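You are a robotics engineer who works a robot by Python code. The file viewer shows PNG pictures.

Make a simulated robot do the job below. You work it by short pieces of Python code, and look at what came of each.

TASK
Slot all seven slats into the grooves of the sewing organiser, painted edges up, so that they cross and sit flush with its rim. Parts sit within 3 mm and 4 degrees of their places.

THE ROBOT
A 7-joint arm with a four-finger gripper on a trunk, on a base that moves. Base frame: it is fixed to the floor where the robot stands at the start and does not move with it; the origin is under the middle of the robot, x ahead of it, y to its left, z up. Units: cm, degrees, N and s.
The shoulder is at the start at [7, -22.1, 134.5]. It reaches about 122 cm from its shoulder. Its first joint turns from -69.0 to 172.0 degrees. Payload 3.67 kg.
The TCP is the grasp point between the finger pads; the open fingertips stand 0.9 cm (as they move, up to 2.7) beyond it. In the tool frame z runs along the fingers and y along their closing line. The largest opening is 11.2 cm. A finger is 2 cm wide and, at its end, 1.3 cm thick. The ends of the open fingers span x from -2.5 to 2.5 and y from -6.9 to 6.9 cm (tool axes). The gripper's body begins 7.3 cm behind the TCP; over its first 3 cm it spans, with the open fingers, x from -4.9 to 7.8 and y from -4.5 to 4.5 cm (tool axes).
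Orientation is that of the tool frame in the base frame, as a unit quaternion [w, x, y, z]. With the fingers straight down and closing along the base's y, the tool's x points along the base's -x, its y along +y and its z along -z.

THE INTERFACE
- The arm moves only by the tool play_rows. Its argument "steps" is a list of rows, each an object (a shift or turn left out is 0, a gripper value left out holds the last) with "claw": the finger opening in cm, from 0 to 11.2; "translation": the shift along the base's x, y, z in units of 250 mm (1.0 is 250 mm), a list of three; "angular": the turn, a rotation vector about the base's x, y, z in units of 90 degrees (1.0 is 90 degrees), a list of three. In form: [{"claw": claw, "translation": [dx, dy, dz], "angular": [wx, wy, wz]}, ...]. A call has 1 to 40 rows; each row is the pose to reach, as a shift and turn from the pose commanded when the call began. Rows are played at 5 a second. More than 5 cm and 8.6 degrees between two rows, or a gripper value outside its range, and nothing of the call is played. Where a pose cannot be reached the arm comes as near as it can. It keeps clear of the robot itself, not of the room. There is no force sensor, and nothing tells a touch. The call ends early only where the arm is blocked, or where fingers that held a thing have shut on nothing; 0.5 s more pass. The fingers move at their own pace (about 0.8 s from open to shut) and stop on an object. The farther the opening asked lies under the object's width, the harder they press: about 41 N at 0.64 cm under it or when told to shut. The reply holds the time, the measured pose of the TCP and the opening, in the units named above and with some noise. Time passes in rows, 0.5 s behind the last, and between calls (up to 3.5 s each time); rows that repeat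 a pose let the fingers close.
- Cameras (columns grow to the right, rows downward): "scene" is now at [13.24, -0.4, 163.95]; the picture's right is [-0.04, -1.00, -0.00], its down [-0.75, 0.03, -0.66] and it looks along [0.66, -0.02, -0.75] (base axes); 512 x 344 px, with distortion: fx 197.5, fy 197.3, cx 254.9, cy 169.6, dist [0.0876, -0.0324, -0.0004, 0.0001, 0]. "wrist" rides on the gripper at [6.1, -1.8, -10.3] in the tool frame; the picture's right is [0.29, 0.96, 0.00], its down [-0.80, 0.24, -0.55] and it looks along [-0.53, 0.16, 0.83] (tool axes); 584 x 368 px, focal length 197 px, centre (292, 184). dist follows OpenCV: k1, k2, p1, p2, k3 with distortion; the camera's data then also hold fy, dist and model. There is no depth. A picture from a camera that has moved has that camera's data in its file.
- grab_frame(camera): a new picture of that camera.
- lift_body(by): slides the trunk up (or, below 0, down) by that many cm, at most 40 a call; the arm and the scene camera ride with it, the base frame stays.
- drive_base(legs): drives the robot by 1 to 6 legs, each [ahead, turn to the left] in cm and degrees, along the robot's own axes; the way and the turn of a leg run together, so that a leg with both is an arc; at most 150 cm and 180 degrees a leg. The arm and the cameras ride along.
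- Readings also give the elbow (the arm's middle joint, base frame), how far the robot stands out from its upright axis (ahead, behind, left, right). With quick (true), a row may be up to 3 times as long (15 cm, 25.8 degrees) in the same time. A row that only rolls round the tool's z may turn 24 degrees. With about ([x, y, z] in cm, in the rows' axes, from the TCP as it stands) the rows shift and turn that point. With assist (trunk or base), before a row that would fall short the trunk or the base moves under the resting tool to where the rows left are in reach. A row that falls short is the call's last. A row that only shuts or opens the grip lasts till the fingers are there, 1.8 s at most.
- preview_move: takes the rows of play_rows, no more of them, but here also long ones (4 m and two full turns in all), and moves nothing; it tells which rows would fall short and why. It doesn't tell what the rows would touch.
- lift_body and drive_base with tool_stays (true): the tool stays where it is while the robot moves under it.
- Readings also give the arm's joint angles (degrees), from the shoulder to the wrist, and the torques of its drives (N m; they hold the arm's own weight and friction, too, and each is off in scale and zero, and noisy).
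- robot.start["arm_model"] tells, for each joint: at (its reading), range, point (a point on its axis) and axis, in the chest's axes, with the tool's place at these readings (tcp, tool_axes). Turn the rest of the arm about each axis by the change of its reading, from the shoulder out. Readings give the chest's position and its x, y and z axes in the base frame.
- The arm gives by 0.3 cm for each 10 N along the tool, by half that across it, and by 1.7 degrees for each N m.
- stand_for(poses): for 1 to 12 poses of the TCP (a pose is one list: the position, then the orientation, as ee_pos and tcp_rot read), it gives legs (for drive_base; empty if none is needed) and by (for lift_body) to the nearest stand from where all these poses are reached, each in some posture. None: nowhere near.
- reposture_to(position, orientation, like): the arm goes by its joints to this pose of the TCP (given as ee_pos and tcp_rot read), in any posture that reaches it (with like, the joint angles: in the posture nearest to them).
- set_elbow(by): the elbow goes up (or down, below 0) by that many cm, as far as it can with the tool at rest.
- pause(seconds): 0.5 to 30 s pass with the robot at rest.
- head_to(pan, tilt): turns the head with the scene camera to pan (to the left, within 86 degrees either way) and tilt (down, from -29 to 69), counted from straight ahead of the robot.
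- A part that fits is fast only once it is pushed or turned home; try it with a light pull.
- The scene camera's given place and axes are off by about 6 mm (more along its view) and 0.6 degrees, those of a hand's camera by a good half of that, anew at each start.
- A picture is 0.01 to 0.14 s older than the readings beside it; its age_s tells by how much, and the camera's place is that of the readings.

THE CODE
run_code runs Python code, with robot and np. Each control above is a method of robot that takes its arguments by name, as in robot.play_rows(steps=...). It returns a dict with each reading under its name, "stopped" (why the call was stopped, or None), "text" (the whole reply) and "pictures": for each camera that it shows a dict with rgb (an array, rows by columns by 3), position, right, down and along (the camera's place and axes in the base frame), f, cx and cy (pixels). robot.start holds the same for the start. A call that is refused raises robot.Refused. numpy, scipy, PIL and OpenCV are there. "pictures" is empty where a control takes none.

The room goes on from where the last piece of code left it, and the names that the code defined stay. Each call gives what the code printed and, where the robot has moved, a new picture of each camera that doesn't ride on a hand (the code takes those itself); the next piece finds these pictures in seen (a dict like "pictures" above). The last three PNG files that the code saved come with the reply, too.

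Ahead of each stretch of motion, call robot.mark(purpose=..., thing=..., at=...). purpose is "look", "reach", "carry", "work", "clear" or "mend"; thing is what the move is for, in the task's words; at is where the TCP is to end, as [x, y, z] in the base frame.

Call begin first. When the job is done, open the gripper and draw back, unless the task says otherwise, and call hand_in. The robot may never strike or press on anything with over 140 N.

Request:
begin()

```text
The code runs in /workdir/runs/start0.
t: 0.0
ee_pos: [49.9, -56.73, 108.55]
tcp_rot: [0.0, 0.0, 1.0, 0.0]
grip_width: 11.21
joint angles: [150.3, 22.4, -32.7, 121.8, -1.9, -21.6, -37.1]
joint torques: [32.12, -17.65, -1.34, -6.28, 0.48, -0.23, 0.45]
elbow: [33.21, -44.03, 173.79]
trunk travel left (down, up): [-79.3, 4.7]
robot x, y, heading: [-0.08, 0.23, -0.1]
stands out: [56.7, 28.0, 30.0, 64.6]
chest position: [0.05, -0.06, 134.51]
chest axes: [[1.0, 0.0, -0.0002], [0.0, 1.0, 0.0005], [0.0002, -0.0005, 1.0]]
head pan, tilt: [-2.1, 48.5]
at 0 s; pictures: scene
```

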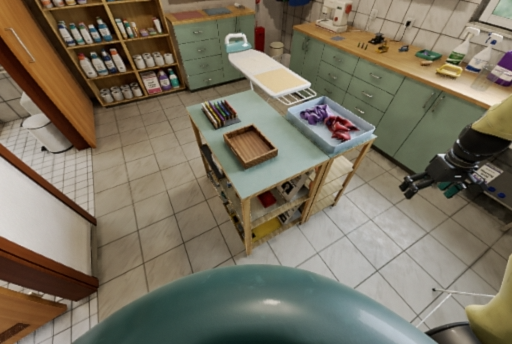

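```python
from PIL import Image
import json
s=robot.start
print(s.keys())
for k,v in s.items():
    if k not in('pictures',): print(k,v)
p=s['pictures']['scene']
print({k:v for k,v in p.items() if k!='rgb'})
im=Image.fromarray(p['rgb'])
im.resize((1536,1032),Image.LANCZOS).save('a.png')
im.crop((180,80,330,200)).resize((1350,1080),Image.BICUBIC).save('b.png')
```

```text
dict_keys(['stopped', 'text', 't', 'ee_pos', 'tcp_rot', 'grip_width', 'joint angles', 'joint torques', 'elbow', 'trunk travel left (down, up)', 'robot x, y, heading', 'stands out', 'chest position', 'chest axes', 'head pan, tilt', 'pictures', 'arm_model'])
stopped None
text t: 0.0
ee_pos: [49.9, -56.73, 108.55]
tcp_rot: [0.0, 0.0, 1.0, 0.0]
grip_width: 11.21
joint angles: [150.3, 22.4, -32.7, 121.8, -1.9, -21.6, -37.1]
joint torques: [32.12, -17.65, -1.34, -6.28, 0.48, -0.23, 0.45]
elbow: [33.21, -44.03, 173.79]
trunk travel left (down, up): [-79.3, 4.7]
robot x, y, heading: [-0.08, 0.23, -0.1]
stands out: [56.7, 28.0, 30.0, 64.6]
chest position: [0.05, -0.06, 134.51]
chest axes: [[1.0, 0.0, -0.0002], [0.0, 1.0, 0.0005], [0.0002, -0.0005, 1.0]]
head pan, tilt: [-2.1, 48.5]
t 0.0
ee_pos [49.9, -56.73, 108.55]
tcp_rot [0.0, 0.0, 1.0, 0.0]
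grip_width 11.21
joint angles [150.3, 22.4, -32.7, 121.8, -1.9, -21.6, -37.1]
joint torques [32.12, -17.65, -1.34, -6.28, 0.48, -0.23, 0.45]
elbow [33.21, -44.03, 173.79]
trunk travel left (down, up) [-79.3, 4.7]
robot x, y, heading [-0.08, 0.23, -0.1]
stands out [56.7, 28.0, 30.0, 64.6]
chest position [0.05, -0.06, 134.51]
chest axes [[1.0, 0.0, -0.0002], [0.0, 1.0, 0.0005], [0.0002, -0.0005, 1.0]]
head pan, tilt [-2.1, 48.5]
arm_model {'at': [150.27, 22.44, -32.65, 121.81, -1.87, -21.59, -37.15], 'range': [[-66.0, 170.0], [-23.0, 147.0], [-147.0, 147.0], [2.0, 144.0], [-164.0, 164.0], [-115.0, 115.0], [-172.0, 172.0]], 'point': [[6.98, -13.54, 0.02], [6.98, -22.07, 0.02], [14.13, -28.02, 12.55], [33.11, -43.73, 39.59], [40.25, -49.3, 26.66], [49.81, -56.58, -3.69], [49.81, -56.59, -9.19]], 'axis': [[0.0, -1.0, 0.0005], [0.8684, -0.0003, -0.4958], [0.4583, -0.3813, 0.8029], [0.6279, 0.7782, 0.0112], [0.2931, -0.2231, -0.9297], [-0.6041, -0.7969, 0.0008], [-0.0001, -0.001, -1.0]], 'slides': [False, False, False, False, False, False, False], 'tcp': [49.81, -56.61, -25.84], 'tool_axes': [[-1.0, 0.0003, 0.0001], [0.0003, 1.0, -0.001], [-0.0001, -0.001, -1.0]]}
{'position': array([ 13.24,  -0.4 , 163.95]), 'right': array([-3.680e-02, -9.993e-01, -5.000e-04]), 'down': array([-0.749 ,  0.0279, -0.662 ]), 'along': array([ 0.6615, -0.0239, -0.7495]), 'f': 197.5, 'cx': 254.9, 'cy': 169.6, 'fy': 197.3, 'dist': array([ 0.0876, -0.0324, -0.0004,  0.0001,  0.    ]), 'model': 'radial', 'age_s': 0.021}
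at 0 s; pictures: a.png, b.png
```

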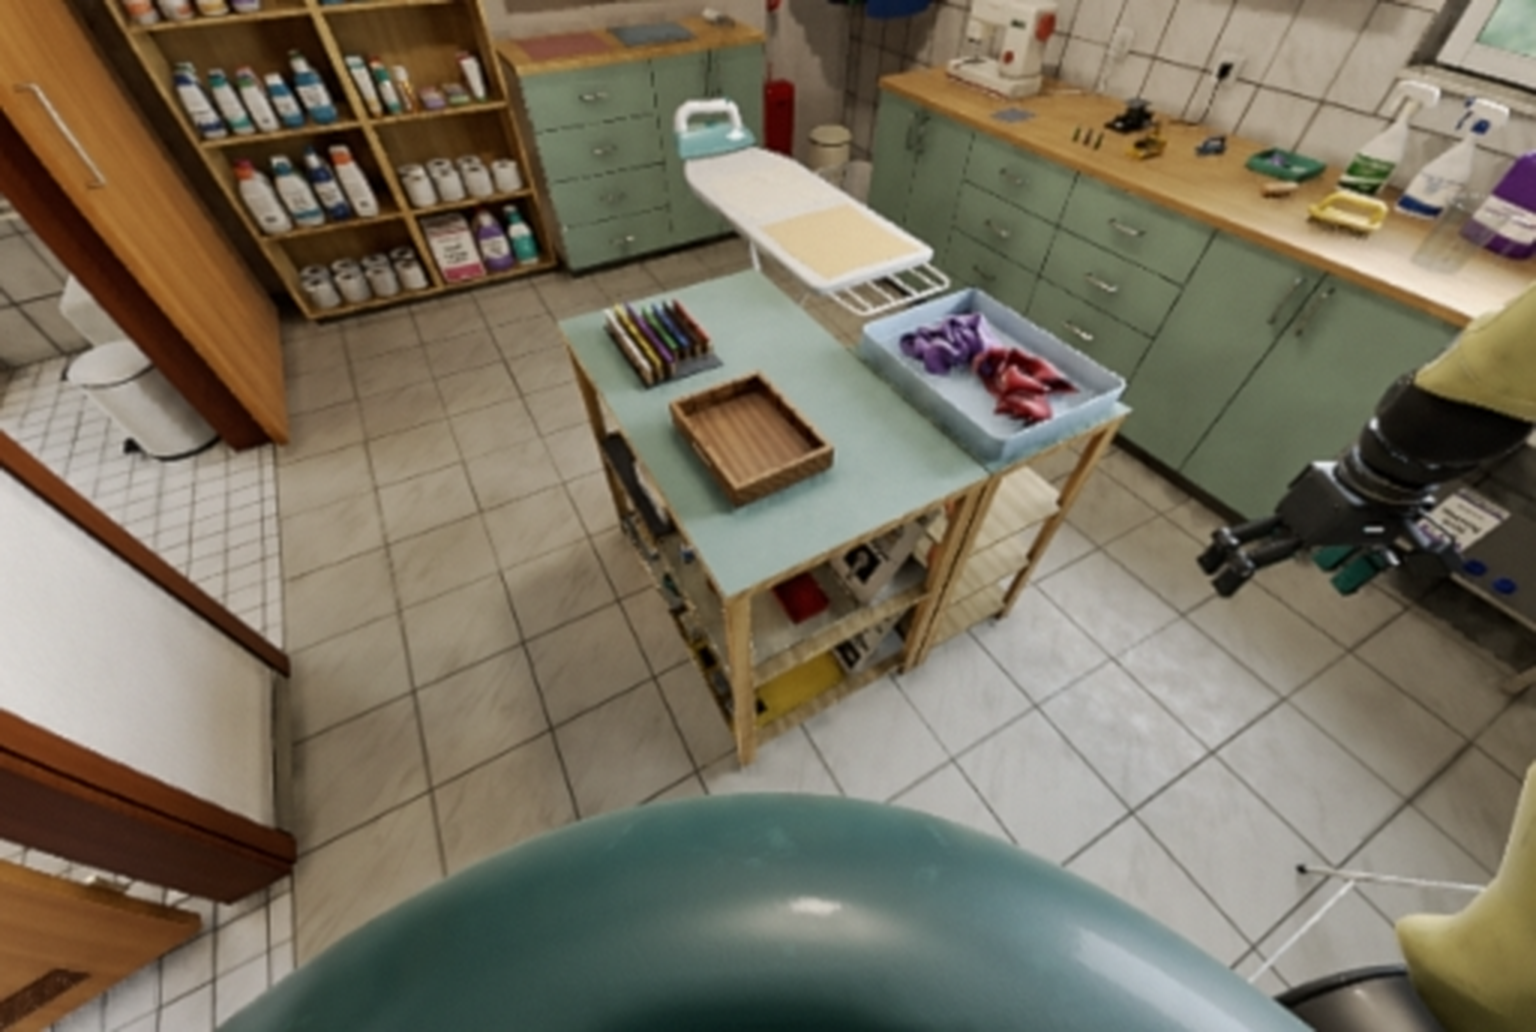

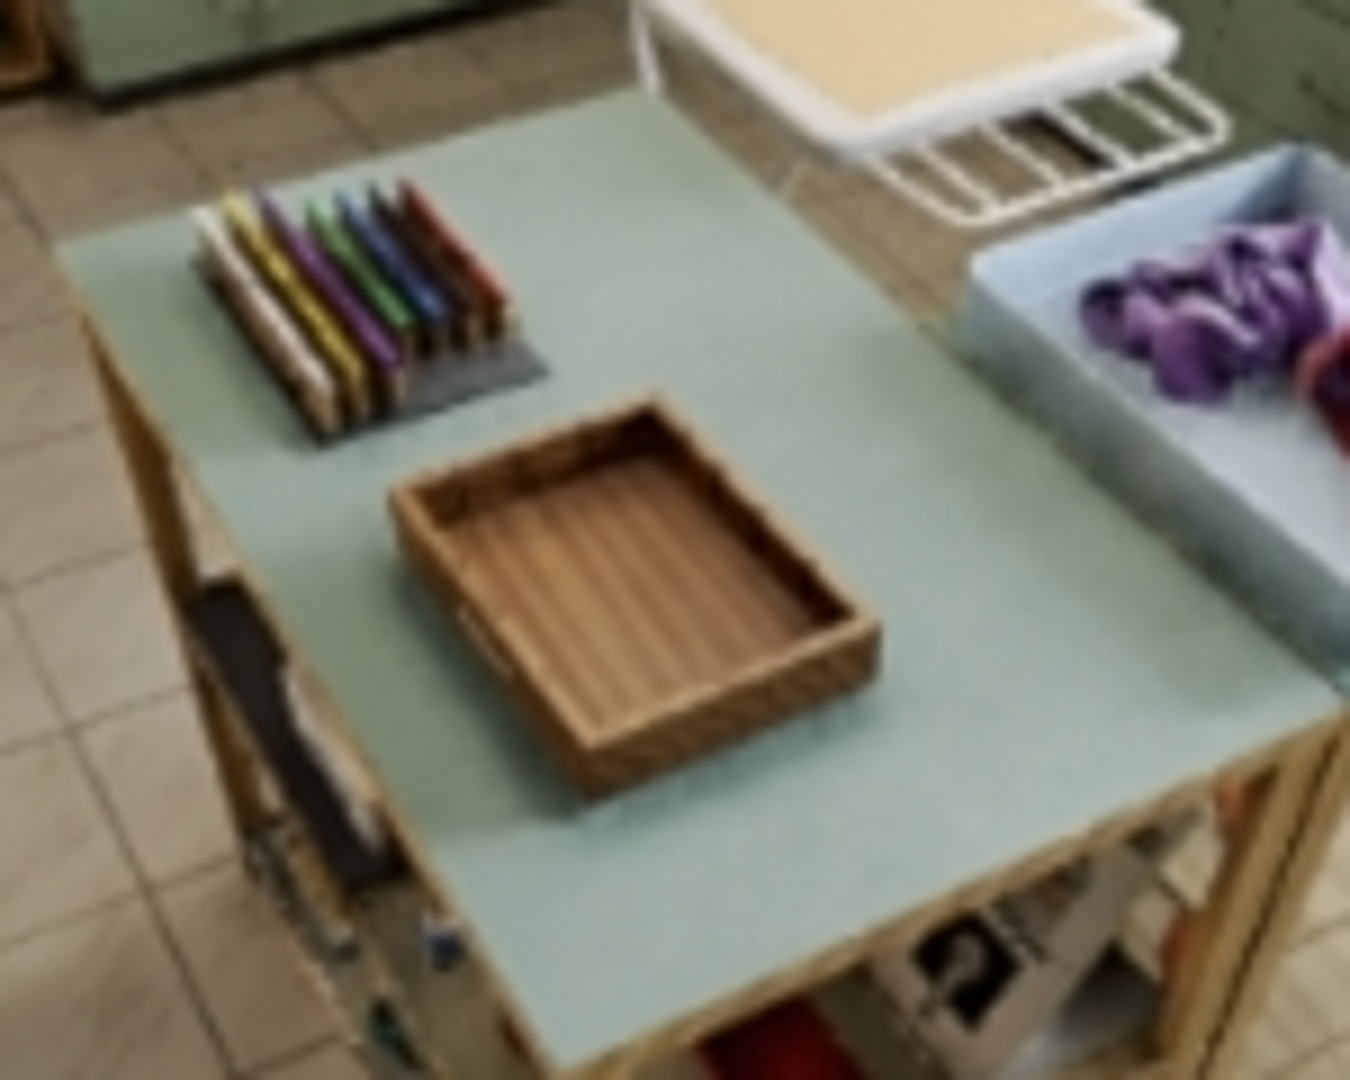

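```python
import cv2
from scipy.spatial.transform import Rotation as Rot
def Kd(p):
    K=np.array([[p['f'],0,p['cx']],[0,p.get('fy',p['f']),p['cy']],[0,0,1.]])
    d=np.array(p['dist'],float) if p.get('dist') is not None else np.zeros(5)
    return K,d
def camR(p): return np.array([p['right'],p['down'],p['along']],float).T
def ray(p,u,v):
    K,d=Kd(p)
    n=cv2.undistortPointsIter(np.array([[[u,v]]],float),K,d,None,None,(3,100,1e-9))[0,0]
    r=camR(p)@np.array([n[0],n[1],1]); return r/np.linalg.norm(r)
def onz(p,u,v,z):
    r=ray(p,u,v);o=np.array(p['position'],float); return o+r*(z-o[2])/r[2]
def proj(p,P):
    K,d=Kd(p);P=np.atleast_2d(np.array(P,float))
    c=(P-np.array(p['position']))@camR(p)
    return cv2.projectPoints(c,np.zeros(3),np.zeros(3),K,d)[0][:,0]
np.set_printoptions(precision=2,suppress=True,linewidth=150)
p0=p
print('foot',onz(p,745/3-.33,767/3-.33,0),onz(p,908/3-.33,675/3-.33,0),onz(p,1000/3,620/3,0))
for z in (75,80,85,90,95):
    print(z,[onz(p,180+u/9-.5,80+v/9-.5,z)[:2] for u,v in [(560,1068),(55,247),(645,90),(1340,700)]])
```

```text
foot [67.51  3.16  0.  ] [ 91.64 -44.99   0.  ] [108.81 -77.39   0.  ]
75 [array([71.73,  4.51]), array([162.02,  50.72]), array([189.93,  -3.42]), array([100.35, -49.73])]
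80 [array([68.44,  4.24]), array([153.65,  47.84]), array([180.  ,  -3.25]), array([ 95.45, -46.96])]
85 [array([65.15,  3.96]), array([145.29,  44.97]), array([170.07,  -3.08]), array([ 90.55, -44.19])]
90 [array([61.87,  3.68]), array([136.93,  42.1 ]), array([160.13,  -2.91]), array([ 85.66, -41.41])]
95 [array([58.58,  3.41]), array([128.56,  39.22]), array([150.2 ,  -2.74]), array([ 80.76, -38.64])]
at 0 s; pictures: none, as the robot has not moved
```

```python
for n,(u,v) in dict(door=(288,442),frame1=(240,450),fr2=(290,675),fr3=(295,862),shelfL=(315,322),shelfR=(555,268),cab=(570,277),legB=(625,545),bin=(170,455),cabR=(1190,490),rack=(1302,868),rack2=(1245,985)).items():
    print(n,onz(p,u/3-.33,v/3-.33,0))
z=82
print('tray',[onz(p,180+u/9-.5,80+v/9-.5,z+6)[:2] for u,v in [(390,492),(655,393),(882,620),(587,752)]])
print('trayb',[onz(p,180+u/9-.5,80+v/9-.5,z)[:2] for u,v in [(878,682),(590,803)]])
print('rack',[onz(p,180+u/9-.5,80+v/9-.5,z)[:2] for u,v in [(315,447),(550,372),(190,265)]])
print('slat',[onz(p,180+u/9-.5,80+v/9-.5,z+5)[:2] for u,v in [(200,210),(325,385),(405,183),(500,298)]])
r=robot.grab_frame(camera='wrist');print(r['text']);w=r['pictures']['wrist'];print({k:v for k,v in w.items() if k!='rgb'})
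Image.fromarray(w['rgb']).resize((1168,736),Image.LANCZOS).save('a.png')
```

```text
door [200.39 180.58   0.  ]
frame1 [196.19 195.92   0.  ]
fr2 [ 99.83 132.78   0.  ]
fr3 [ 51.94 108.54   0.  ]
shelfL [287.46 208.22   0.  ]
shelfR [342.42 105.3   -0.  ]
cab [332.37  95.41   0.  ]
legB [143.36  44.06   0.  ]
bin [194.07 219.72   0.  ]
cabR [ 161.78 -161.6     0.  ]
rack [  42.34 -125.84    0.  ]
rack2 [  21.67 -100.78    0.  ]
tray [array([109.66,  15.55]), array([120.22,  -2.6 ]), array([ 95.8 , -16.18]), array([85.09,  2.38])]
trayb [array([ 96.37, -16.5 ]), array([86.42,  2.43])]
rack [array([122.74,  22.72]), array([131.7 ,   5.34]), array([147.45,  35.24])]
slat [array([147.27,  33.35]), array([123.34,  21.26]), array([151.14,  17.17]), array([134.18,   8.91])]
taken
{'position': array([ 43.69, -58.46, 118.77]), 'right': array([-0.29,  0.96,  0.  ]), 'down': array([0.8 , 0.24, 0.55]), 'along': array([ 0.53,  0.16, -0.83]), 'f': 196.8, 'cx': 292.0, 'cy': 184.0, 'age_s': 0.044}
at 0 s; pictures: a.png
```

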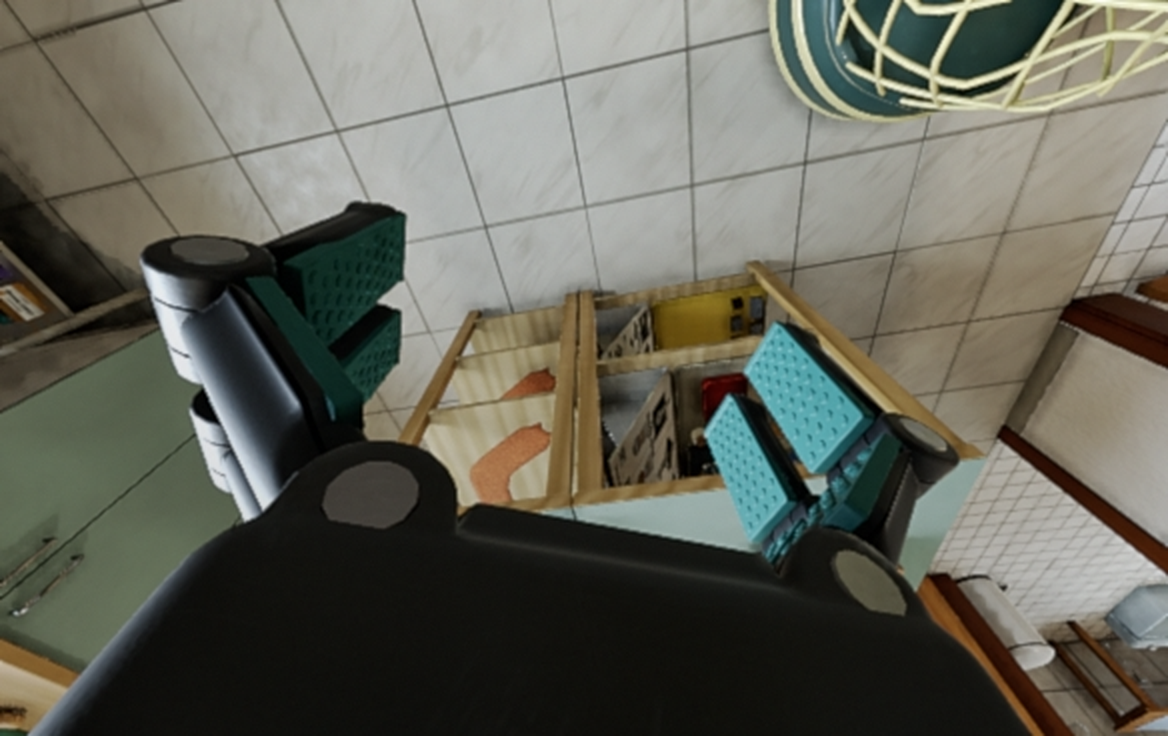

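```python
from scipy.optimize import least_squares
A=np.array([67,4.]);th=np.radians(27.5);U=np.array([np.cos(th),np.sin(th)]);N=np.array([-U[1],U[0]])
def sim(legs,st=(0,0,0)):
    x,y,h=st;h=np.radians(h);out=[]
    for d,t in legs:
        for i in range(50):
            h+=np.radians(t)/100;x+=d/50*np.cos(h);y+=d/50*np.sin(h);h+=np.radians(t)/100;out.append((x,y,np.degrees(h)))
    return np.array(out)
G=A+57*U+40*N
def mk(q): return [[12,q[0]],[q[1],q[2]],[16,-62.5-q[0]-q[2]]]
r_=least_squares(lambda q:np.r_[sim(mk(q))[-1,:2]-G,0.01*(q[2]+28)],[50,100,-30])
legs=mk(r_.x);print(legs,G)
o=sim(legs)
for x,y,h in o[::8]:
    P=np.array([x,y]);hh=np.radians(h);H=P+np.array([[np.cos(hh),-np.sin(hh)],[np.sin(hh),np.cos(hh)]])@[50,-57]
    print(np.array([(P-A)@U,(P-A)@N,h,np.linalg.norm(P-A),(H-A)@U,(H-A)@N]))
```

```text
[[12, np.float64(54.83229842263691)], [np.float64(100.25585352684242), np.float64(-28.0)], [16, np.float64(-89.33229842263691)]] [99.09 65.8 ]
[-61.06  27.28   1.1   66.88 -41.63 -46.01]
[-59.28  26.56   9.87  64.96 -28.9  -42.91]
[-57.42  26.12  18.64  63.08 -16.79 -37.9 ]
[-55.51  25.97  27.42  61.28  -5.59 -31.1 ]
[-53.59  26.12  36.19  59.62   4.45 -22.68]
[-51.72  26.55  44.96  58.14  13.08 -12.82]
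[-49.94  27.26  53.74  56.9   20.1   -1.76]
[-37.05  33.39  50.91  49.87  31.48   0.95]
[-22.1   39.18  46.43  44.98  43.69   1.48]
[-6.73 43.78 41.95 44.3  55.91  1.07]
[ 8.94 47.18 37.47 48.02 68.06 -0.3 ]
[24.83 49.33 32.99 55.23 80.06 -2.62]
[40.84 50.24 28.51 64.75 91.84 -5.86]
[ 48.45  50.12  17.9   69.71  88.24 -14.42]
[ 50.89  49.38   3.61  70.91  73.52 -22.98]
[ 53.08  48.07 -10.69  71.61  57.14 -27.65]
[ 54.88  46.25 -24.98  71.77  40.12 -28.12]
[ 56.17  44.05 -39.27  71.38  23.51 -24.38]
[ 56.88  41.59 -53.57  70.46   8.33 -16.65]
at 0 s; pictures: none, as the robot has not moved
```

```python
hh=np.radians(-62.5);H=G+np.array([[np.cos(hh),-np.sin(hh)],[np.sin(hh),np.cos(hh)]])@[50,-57]
robot.mark(purpose='reach',thing='slats and sewing organiser on the table',at=[float(H[0]),float(H[1]),108.5])
r=robot.drive_base(legs=[[float(a),float(b)] for a,b in legs]);print(r['text'])
```

```text
t: 11.9
ee_pos: [73.29, -6.88, 108.51]
tcp_rot: [0.0, 0.525, 0.851, 0.001]
grip_width: 11.21
joint angles: [150.3, 22.5, -32.6, 121.8, -1.9, -21.6, -37.1]
joint torques: [32.01, -18.02, -0.95, -6.17, 0.35, -0.25, 0.33]
elbow: [77.49, 14.05, 174.17]
trunk travel left (down, up): [-79.3, 4.7]
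robot x, y, heading: [101.91, 63.09, -63.2]
stands out: [56.8, 28.0, 30.0, 64.6]
chest position: [101.54, 63.07, 134.46]
chest axes: [[0.4488, -0.8936, -0.0001], [0.8936, 0.4488, 0.0007], [-0.0006, -0.0004, 1.0]]
head pan, tilt: [-2.1, 48.5]
at 12 s; pictures: scene
```

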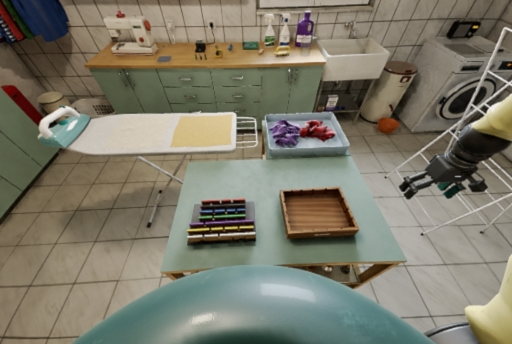

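```python
def grab(cam,n=6):
    ps=[];rs=[]
    for i in range(n):
        r=robot.grab_frame(camera=cam);ps.append(r['pictures'][cam]);rs.append(r)
    q=dict(ps[-1]);q['rgbf']=np.mean([x['rgb'].astype(np.float32) for x in ps],0);q['rgb']=q['rgbf'].round().astype(np.uint8)
    for k in('position','right','down','along'): q[k]=np.mean([x[k] for x in ps],0)
    q['sd']=np.std([x['position'] for x in ps],0)
    q['r']=rs[-1]
    return q
def crop(p,box,s,name,gamma=1.0,grid=0):
    x0,y0,x1,y1=box
    a=p.get('rgbf',p['rgb']).astype(np.float32)[y0:y1,x0:x1]
    a=cv2.resize(a,None,fx=s,fy=s,interpolation=cv2.INTER_CUBIC)
    a=(np.clip(a/255,0,1)**gamma*255).astype(np.uint8).copy()
    if name: Image.fromarray(a).save(name)
    return a
s1=grab('scene',8);print(s1['r'].keys());print({k:v for k,v in s1.items() if k not in('rgb','rgbf','r')})
crop(s1,(175,190,270,255),14,'a.png',.8);crop(s1,(270,180,370,250),14,'b.png',.8)
```

```text
dict_keys(['stopped', 'text', 'taken', 'pictures'])
{'position': array([107.24,  51.15, 163.95]), 'right': array([-0.91, -0.42, -0.  ]), 'down': array([-0.31,  0.68, -0.66]), 'along': array([ 0.28, -0.6 , -0.75]), 'f': 197.5, 'cx': 254.9, 'cy': 169.6, 'fy': 197.3, 'dist': array([ 0.09, -0.03, -0.  ,  0.  ,  0.  ]), 'model': 'radial', 'age_s': 0.032, 'sd': array([0., 0., 0.])}
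at 12 s; pictures: a.png, b.png
```

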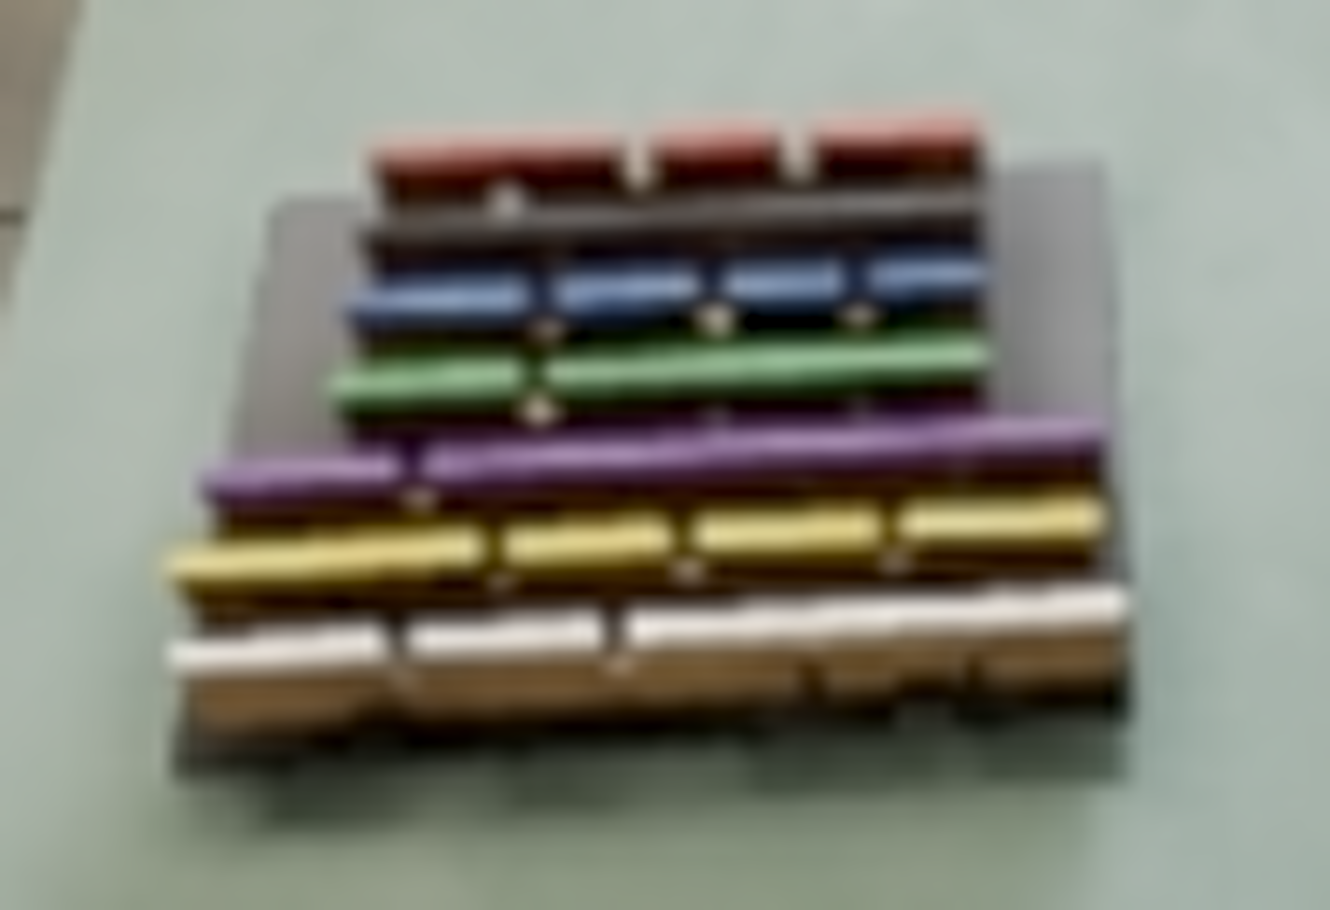

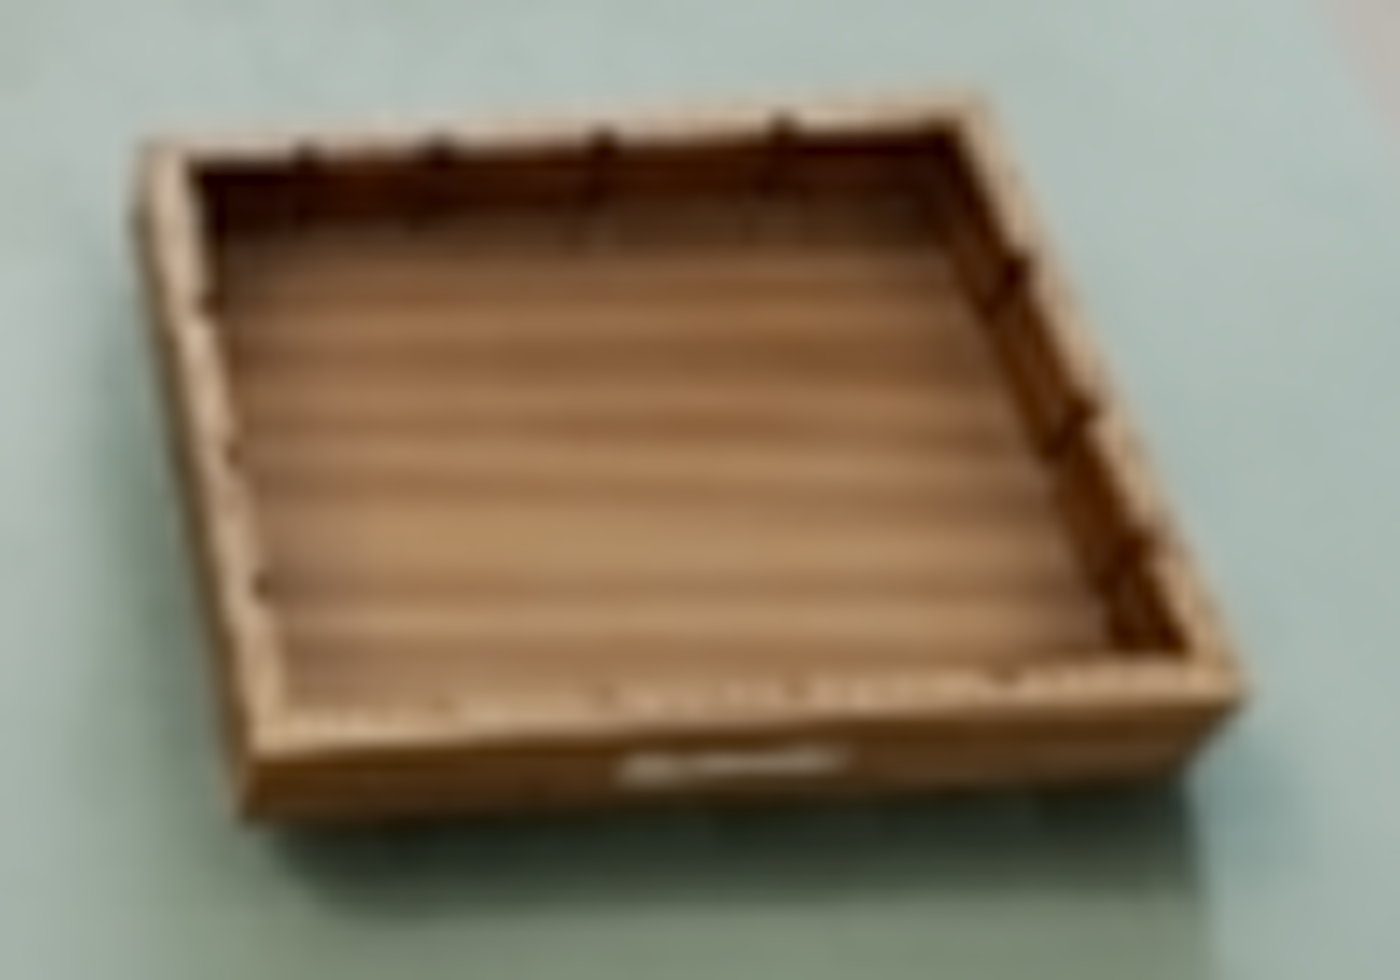

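```python
def tri(obs):
    Aa=np.zeros((3,3));b=np.zeros(3)
    for p,u,v in obs:
        d=ray(p,u,v);M=np.eye(3)-np.outer(d,d);Aa+=M;b+=M@np.array(p['position'])
    X=np.linalg.solve(Aa,b)
    return X,[ (proj(p,X)[0]-[u,v]).round(2) for p,u,v in obs]
def c(x0,y0,s,u,v): return (x0+(u+.5)/s-.5,y0+(v+.5)/s-.5)
for a,b in [((390,492),(250,752)),((655,393),(145,145)),((882,620),(980,92)),((587,752),(1245,695)),((590,803),(1188,768))]:
    print(tri([(p0,*c(180,80,9,*a)),(s1,*c(270,180,14,*b))]))
for a,b in [((200,210),(170,657)),((325,385),(1128,600)),((405,183),(370,160)),((500,298),(980,128)),((550,372),(1103,160))]:
    print(tri([(p0,*c(180,80,9,*a)),(s1,*c(175,190,14,*b))]))
for a,b in [((560,1068),(406,260.5)),((55,247),(161,272)),((645,90),(188,160))]:
    print(tri([(p0,*c(180,80,9,*a)),(s1,*b)]))
w0=grab('wrist',4);print({k:v for k,v in w0.items() if k not in('rgb','rgbf','r')});crop(w0,(0,0,584,368),2,'a.png',.8)
crop(s1,(390,110,512,210),10,'b.png',.7)
```

```text
(array([109.47,  15.49,  88.11]), [array([-0.02,  0.  ]), array([ 0., -0.])])
(array([119.09,  -2.61,  88.76]), [array([-0.02,  0.01]), array([ 0.  , -0.01])])
(array([ 94.74, -16.03,  88.96]), [array([ 0.02, -0.03]), array([0.  , 0.07])])
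(array([84.76,  2.23, 88.41]), [array([ 0.18, -0.15]), array([0.08, 0.35])])
(array([84.71,  2.3 , 83.91]), [array([ 0.05, -0.04]), array([0.02, 0.12])])
(array([144.82,  32.81,  88.29]), [array([-0.15,  0.1 ]), array([ 0.02, -0.32])])
(array([121.09,  20.75,  88.56]), [array([ 0.04, -0.04]), array([0.01, 0.13])])
(array([149.49,  17.  ,  87.8 ]), [array([-0.11,  0.1 ]), array([ 0.  , -0.22])])
(array([131.86,   8.58,  88.55]), [array([ 0.13, -0.16]), array([0.02, 0.33])])
(array([129.14,   5.16,  83.75]), [array([ 0.02, -0.03]), array([0.01, 0.07])])
(array([66.38,  4.08, 83.04]), [array([-0.11,  0.07]), array([-0.07, -0.15])])
(array([147.33,  45.89,  83.6 ]), [array([-0.31,  0.17]), array([ 0.12, -0.77])])
(array([173.21,  -3.52,  83.87]), [array([ 0.38, -0.6 ]), array([0.1 , 1.01])])
{'position': array([ 69.  ,  -2.04, 118.85]), 'right': array([0.73, 0.69, 0.  ]), 'down': array([ 0.57, -0.61,  0.55]), 'along': array([ 0.38, -0.4 , -0.83]), 'f': 196.8, 'cx': 292.0, 'cy': 184.0, 'age_s': 0.022, 'sd': array([0., 0., 0.])}
at 12 s; pictures: a.png, b.png
```

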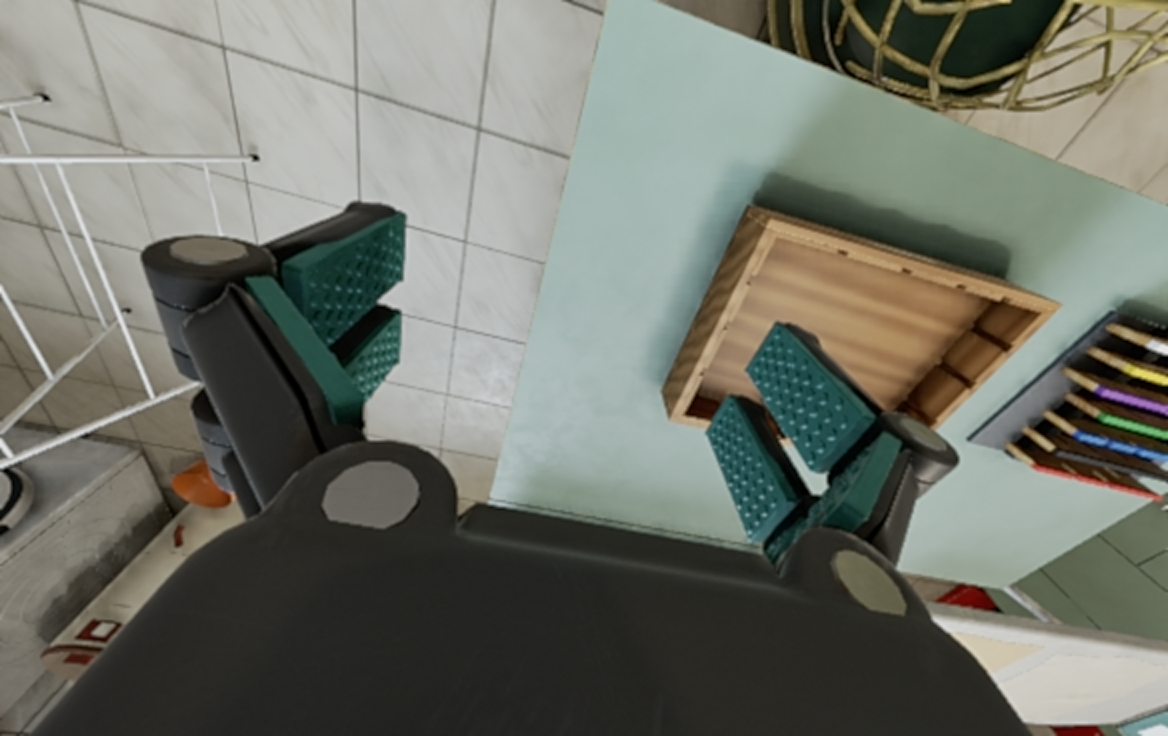

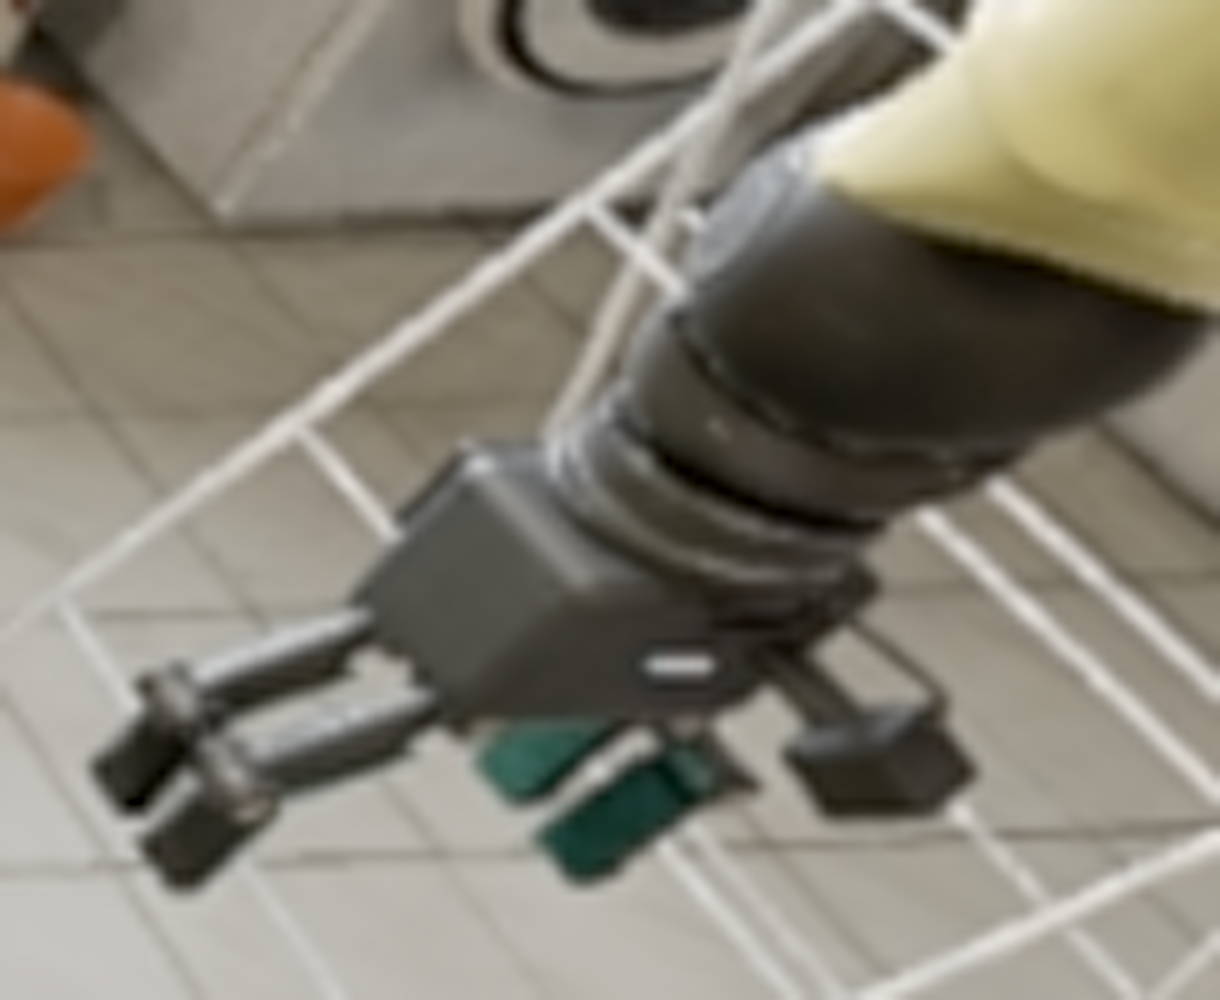

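```python
np.set_printoptions(precision=4)
for q in (w,w0): print(q['position'],q['right'],q['down'],q['along'])
def Rdown(psi):
    a=np.radians(psi);x=np.array([np.cos(a),np.sin(a),0]);z=np.array([0,0,-1.]);return np.array([x,np.cross(z,x),z]).T
def qR(q): return Rot.from_quat([q[1],q[2],q[3],q[0]]).as_matrix()
def orth(M):
    u,_,vt=np.linalg.svd(M);return u@vt
Rtc0=orth(Rdown(180).T@camR(w));ttc0=np.array([6.1,-1.8,-10.3]);print(Rtc0.T)
def toolpose(q):
    R=orth(camR(q))@Rtc0.T;return np.array(q['position'])-R@ttc0,R
def yaw(R): return np.degrees(np.arctan2(R[1,0],R[0,0]))
P,R=toolpose(w0);print(P,R,yaw(R))
cmd=dict(P=P.copy(),psi=yaw(R),g=11.2)
from scipy.interpolate import PchipInterpolator
def plan(wps,v=4.0,wv=8.0,ease=True,nmin=1):
    # wps: list of (xyz, psi, grip); smooth path through them from the commanded pose
    X=np.array([np.r_[cmd['P'],cmd['psi'],cmd['g']]]+[np.r_[a,b,g] for a,b,g in wps],float)
    d=np.diff(X,axis=0);L=np.maximum(np.maximum(np.linalg.norm(d[:,:3],axis=1)/v,abs(d[:,3])/wv),1e-3)
    t=np.r_[0,np.cumsum(L)];f=PchipInterpolator(t,X,axis=0)
    ts=np.linspace(0,t[-1],2000);Y=f(ts);dd=np.diff(Y,axis=0)
    S=np.r_[0,np.cumsum(np.maximum(np.maximum(np.linalg.norm(dd[:,:3],axis=1)/v,abs(dd[:,3])/wv),1e-7))]
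    a=min(2.0,S[-1]) if ease else 0
    n=max(nmin,int(np.ceil(S[-1]+a)))
    k=np.arange(n)+.5;vel=np.minimum(1,np.minimum(k,n-k)/2.) if ease else np.ones(n)
    s=np.cumsum(vel)/vel.sum()*S[-1]
    return f(np.interp(s,S,ts))
def rows(Y):
    return [dict(claw=float(np.clip(y[4],0,11.2)),translation=[float(x) for x in (y[:3]-cmd['P'])/25],angular=[0.,0.,float((y[3]-cmd['psi'])/90)]) for y in Y]
LOG=[]
def play(Y,quiet=False):
    for i in range(0,len(Y),40):
        y=Y[i:i+40];r=robot.play_rows(steps=rows(y))
        cmd.update(P=y[-1,:3].copy(),psi=float(y[-1,3]),g=float(y[-1,4]))
        LOG.append((dict(cmd),{k:v for k,v in r.items() if k!='pictures'}))
        if r['stopped']: print('STOPPED',r['stopped']);print(r['text']);raise RuntimeError('stopped')
    if not quiet: print('t',r['t'],'cmd',cmd['P'].round(2),round(cmd['psi'],2),'| ee',r['ee_pos'],round(yaw(qR(r['tcp_rot'])),2),'grip',r['grip_width'],'\n  q',r['joint angles'],'tau',r['joint torques'])
    return r
def go(wps,**k): return play(plan(wps,**k))
TC=np.array([102.0,-0.25]);ta=np.radians(28.6);TU=np.array([np.cos(ta),np.sin(ta)]);TN=np.array([-TU[1],TU[0]])
def T(u,n,z): return np.r_[TC+u*TU+n*TN,z]
for nm,(a,b) in dict(red=((370,160),(980,128)),black=((360,235),(985,198)),blue=((345,303),(985,270)),green=((330,385),(990,350)),purple=((200,478),(1108,428)),yellow=((165,567),(1105,513)),white=((170,657),(1128,600))).items():
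    a=onz(s1,*c(175,190,14,*a),88.4);b=onz(s1,*c(175,190,14,*b),88.4);m=(a+b)/2
    print(nm,m.round(2),np.linalg.norm(a-b).round(2),np.degrees(np.arctan2(*(a-b)[1::-1])).round(1),((m[:2]-TC)@TU).round(2),((m[:2]-TC)@TN).round(2))
Y=plan([(T(-8,2,102),145,11.2),(T(8,1,100),178,11.2),(T(28,0,98),206,6),(T(40,0,90),206,2.2)])
print(len(Y));print(robot.preview_move(steps=rows(Y))['text'])
```

```text
[ 43.69 -58.46 118.77] [-0.288   0.9576  0.0005] [0.7971 0.2395 0.5542] [ 0.5306  0.16   -0.8324]
[ 69.    -2.04 118.85] [0.7267 0.687  0.0024] [ 0.5708 -0.6059  0.5542] [ 0.3821 -0.4013 -0.8324]
[[ 0.288   0.9576 -0.0005]
 [-0.7972  0.2395 -0.5542]
 [-0.5306  0.16    0.8324]]
[ 73.3588  -6.6704 108.5495] [[-0.4485  0.8938  0.0014]
 [ 0.8938  0.4485  0.0014]
 [ 0.0006  0.0018 -1.    ]] 116.64831095911313
red [140.54  12.85  88.4 ] 19.33 27.8 40.11 -6.94
black [139.23  15.18  88.4 ] 19.39 28.2 40.08 -4.27
blue [138.17  17.41  88.4 ] 19.48 27.5 40.21 -1.81
green [136.88  19.82  88.4 ] 19.64 27.5 40.24 0.92
purple [135.55  22.22  88.4 ] 26.37 27.5 40.21 3.66
yellow [134.64  24.73  88.4 ] 26.66 27.6 40.62 6.31
white [132.92  26.79  88.4 ] 26.56 27.6 40.09 8.94
21
every row is in reach
at 12 s; pictures: scene
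```

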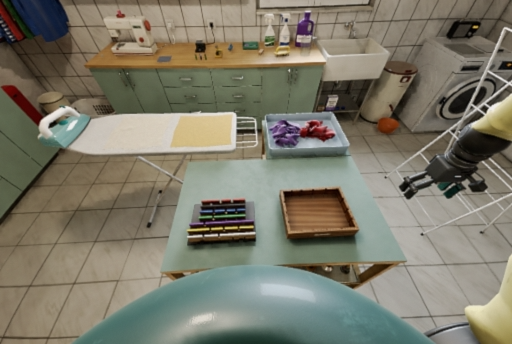

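```python
cmd['P']=np.array([73.32,-6.78,108.53]);cmd['psi']=116.67
robot.mark(purpose='reach',thing='blue slat',at=[138.2,17.4,89.5])
V={}
def snap(name,show=True,n=6):
    q=grab('wrist',n);q['cmd']=dict(cmd);q['read']=LOG[-1][1];V[name]=q
    P,R=toolpose(q);print(name,'cam->tool',P.round(2),round(yaw(R),2),'tilt',np.degrees(R[:2,2]).round(2),'sd',q['sd'].round(3))
    if show: crop(q,(0,0,584,368),3,'a.png',.8)
    return q
go([(T(-7,2,102),150,11.2)]);q=snap('t1')
```

```text
t 14.0 cmd [ 94.9   -1.84 102.  ] 150.0 | ee [95.14, -2.15, 101.93] 149.87 grip 11.21 
  q [139.1, 11.4, -10.6, 127.2, -8.1, -10.6, -40.7] tau [38.23, -6.69, -0.13, -3.88, 0.37, -0.15, 0.45]
t1 cam->tool [ 94.91  -2.1  101.89] 149.86 tilt [ 0.14 -0.15] sd [0. 0. 0.]
at 14 s; pictures: scene, a.png
```

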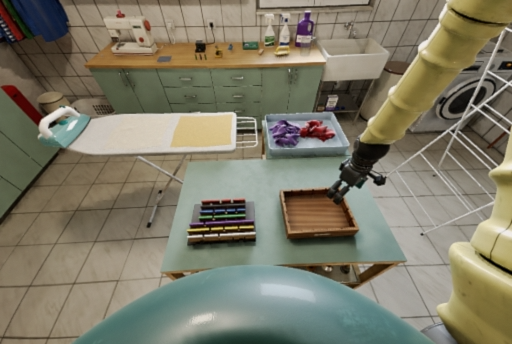

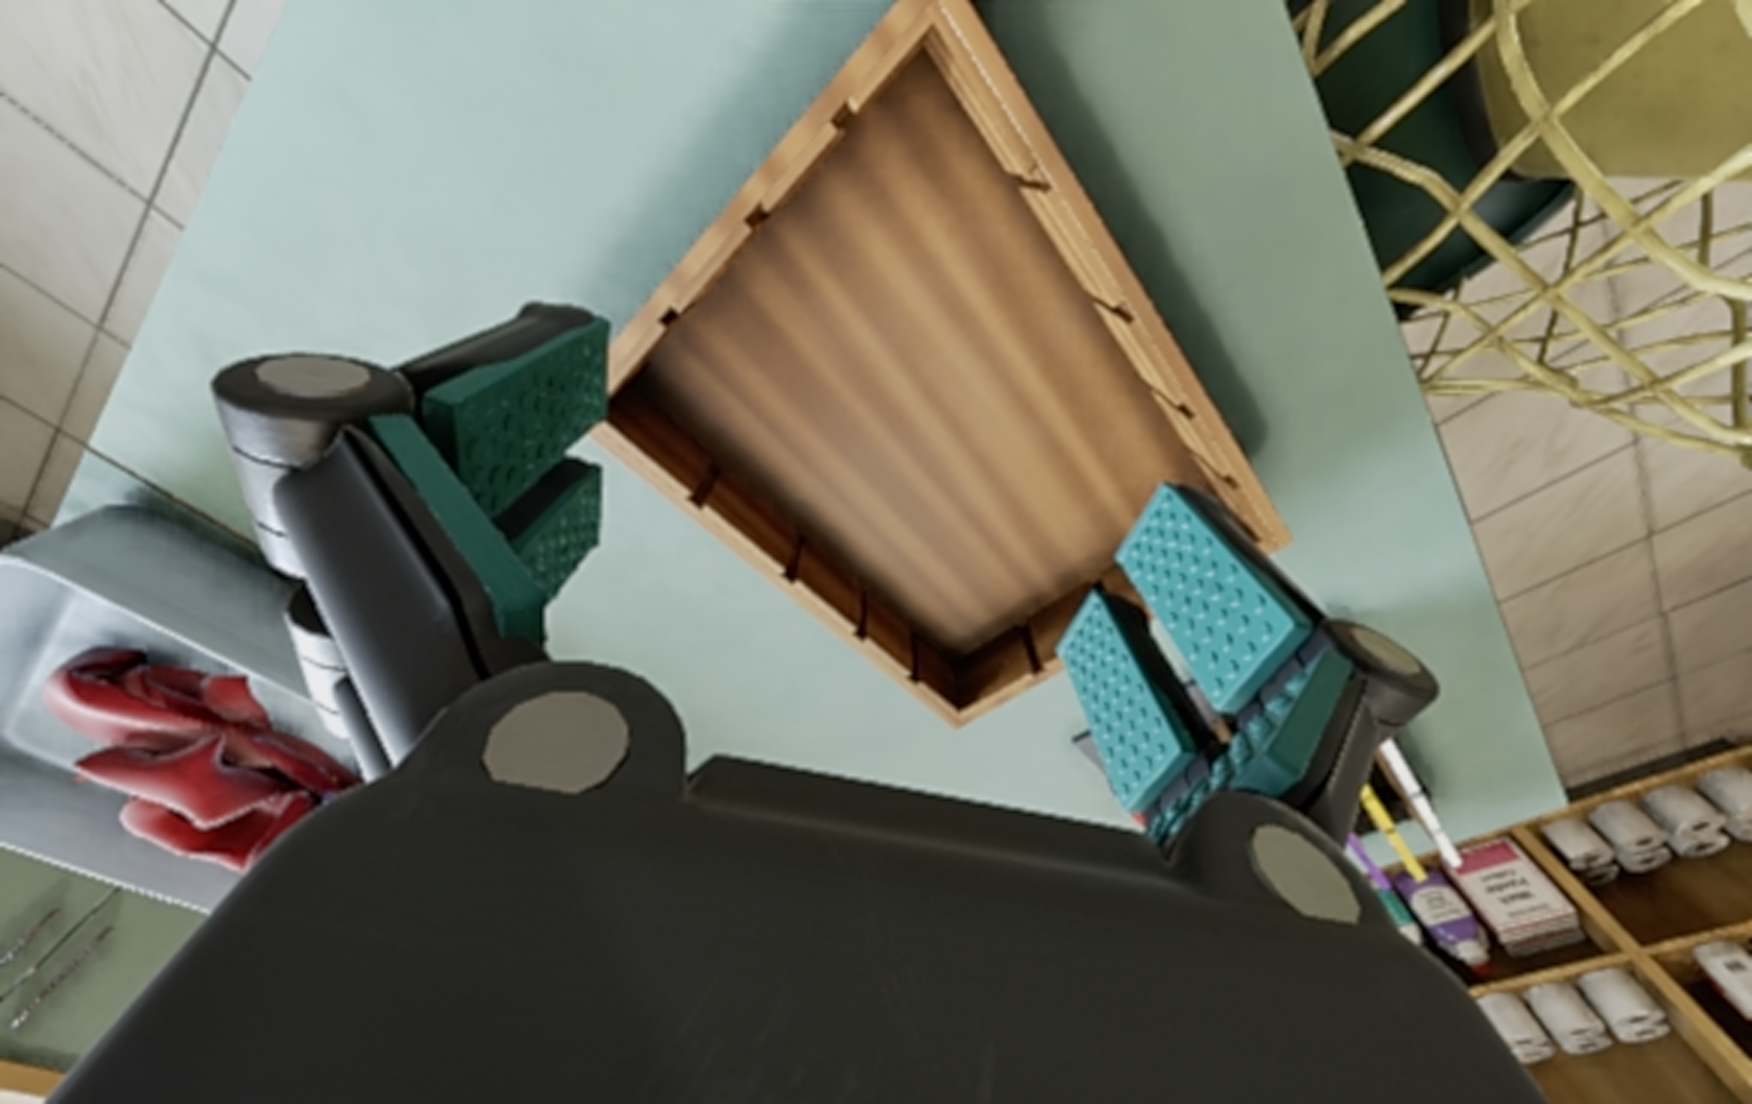

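```python
go([(T(8,0,99.5),176,11.2)]);q=snap('t2')
```

```text
t 15.7 cmd [109.02   3.58  99.5 ] 176.0 | ee [109.17, 3.33, 99.54] 175.99 grip 11.21 
  q [135.0, -0.1, 2.5, 126.7, -13.3, -8.6, -44.1] tau [43.51, 2.56, -0.67, -3.4, 0.27, -0.2, 0.37]
t2 cam->tool [108.97   3.45  99.56] 175.91 tilt [-0.26 -0.06] sd [0. 0. 0.]
at 16 s; pictures: scene, a.png
```

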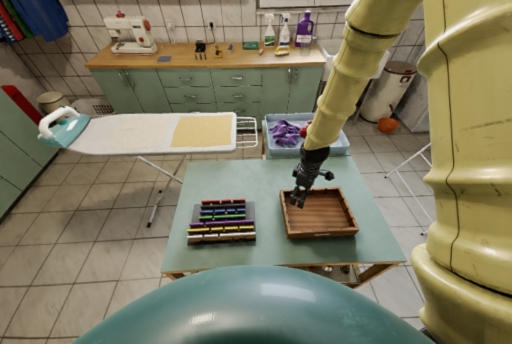

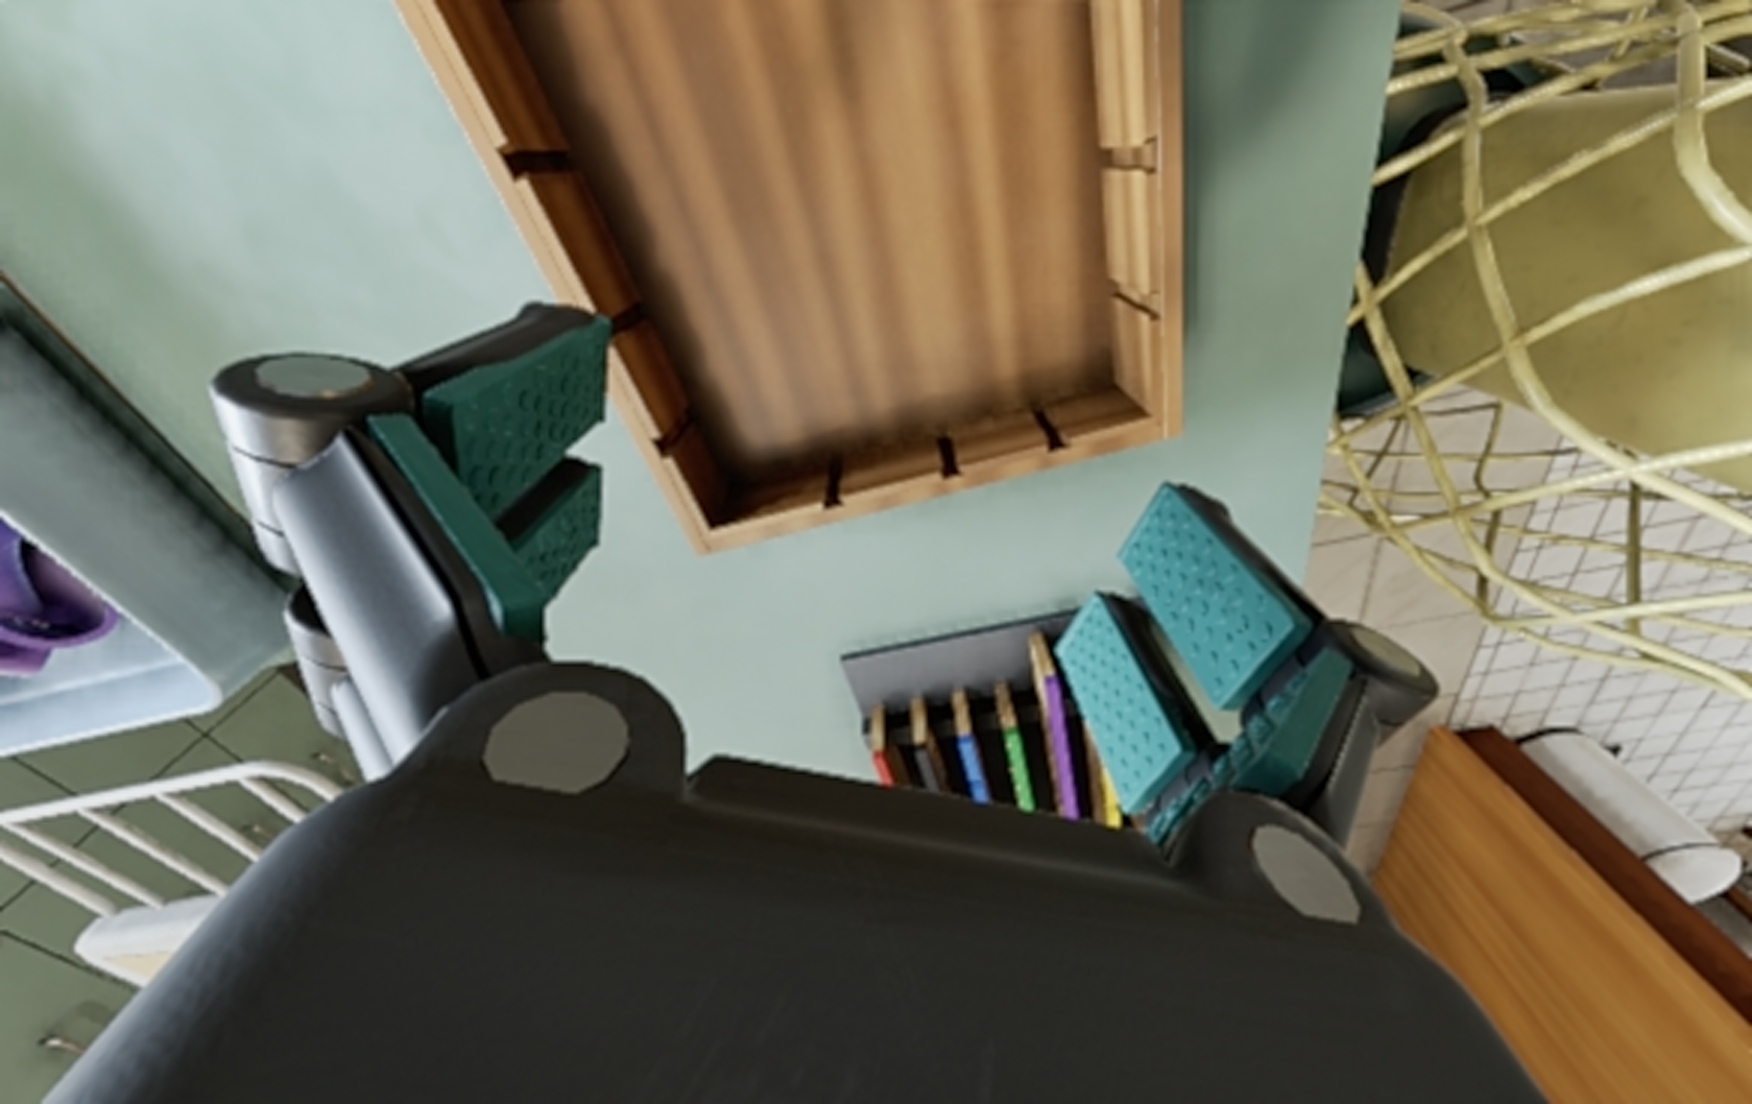

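```python
go([(T(35,-1.5,98),202,11.2)]);q=snap('r1')
crop(V['t2'],(140,20,220,80),14,'b.png',.7);crop(V['t2'],(260,120,400,190),10,'c.png',.7)
```

```text
t 19.0 cmd [133.45  15.19  98.  ] 202.0 | ee [133.46, 15.16, 98.25] -158.32 grip 11.21 
  q [127.1, -6.8, 31.2, 115.4, -56.3, -25.1, -6.5] tau [44.59, 9.99, 4.33, -3.8, 0.35, -0.24, 0.34]
r1 cam->tool [133.47  15.25  98.13] -158.45 tilt [-0.22  0.05] sd [0. 0. 0.]
at 19 s; pictures: scene, a.png, b.png, c.png
```

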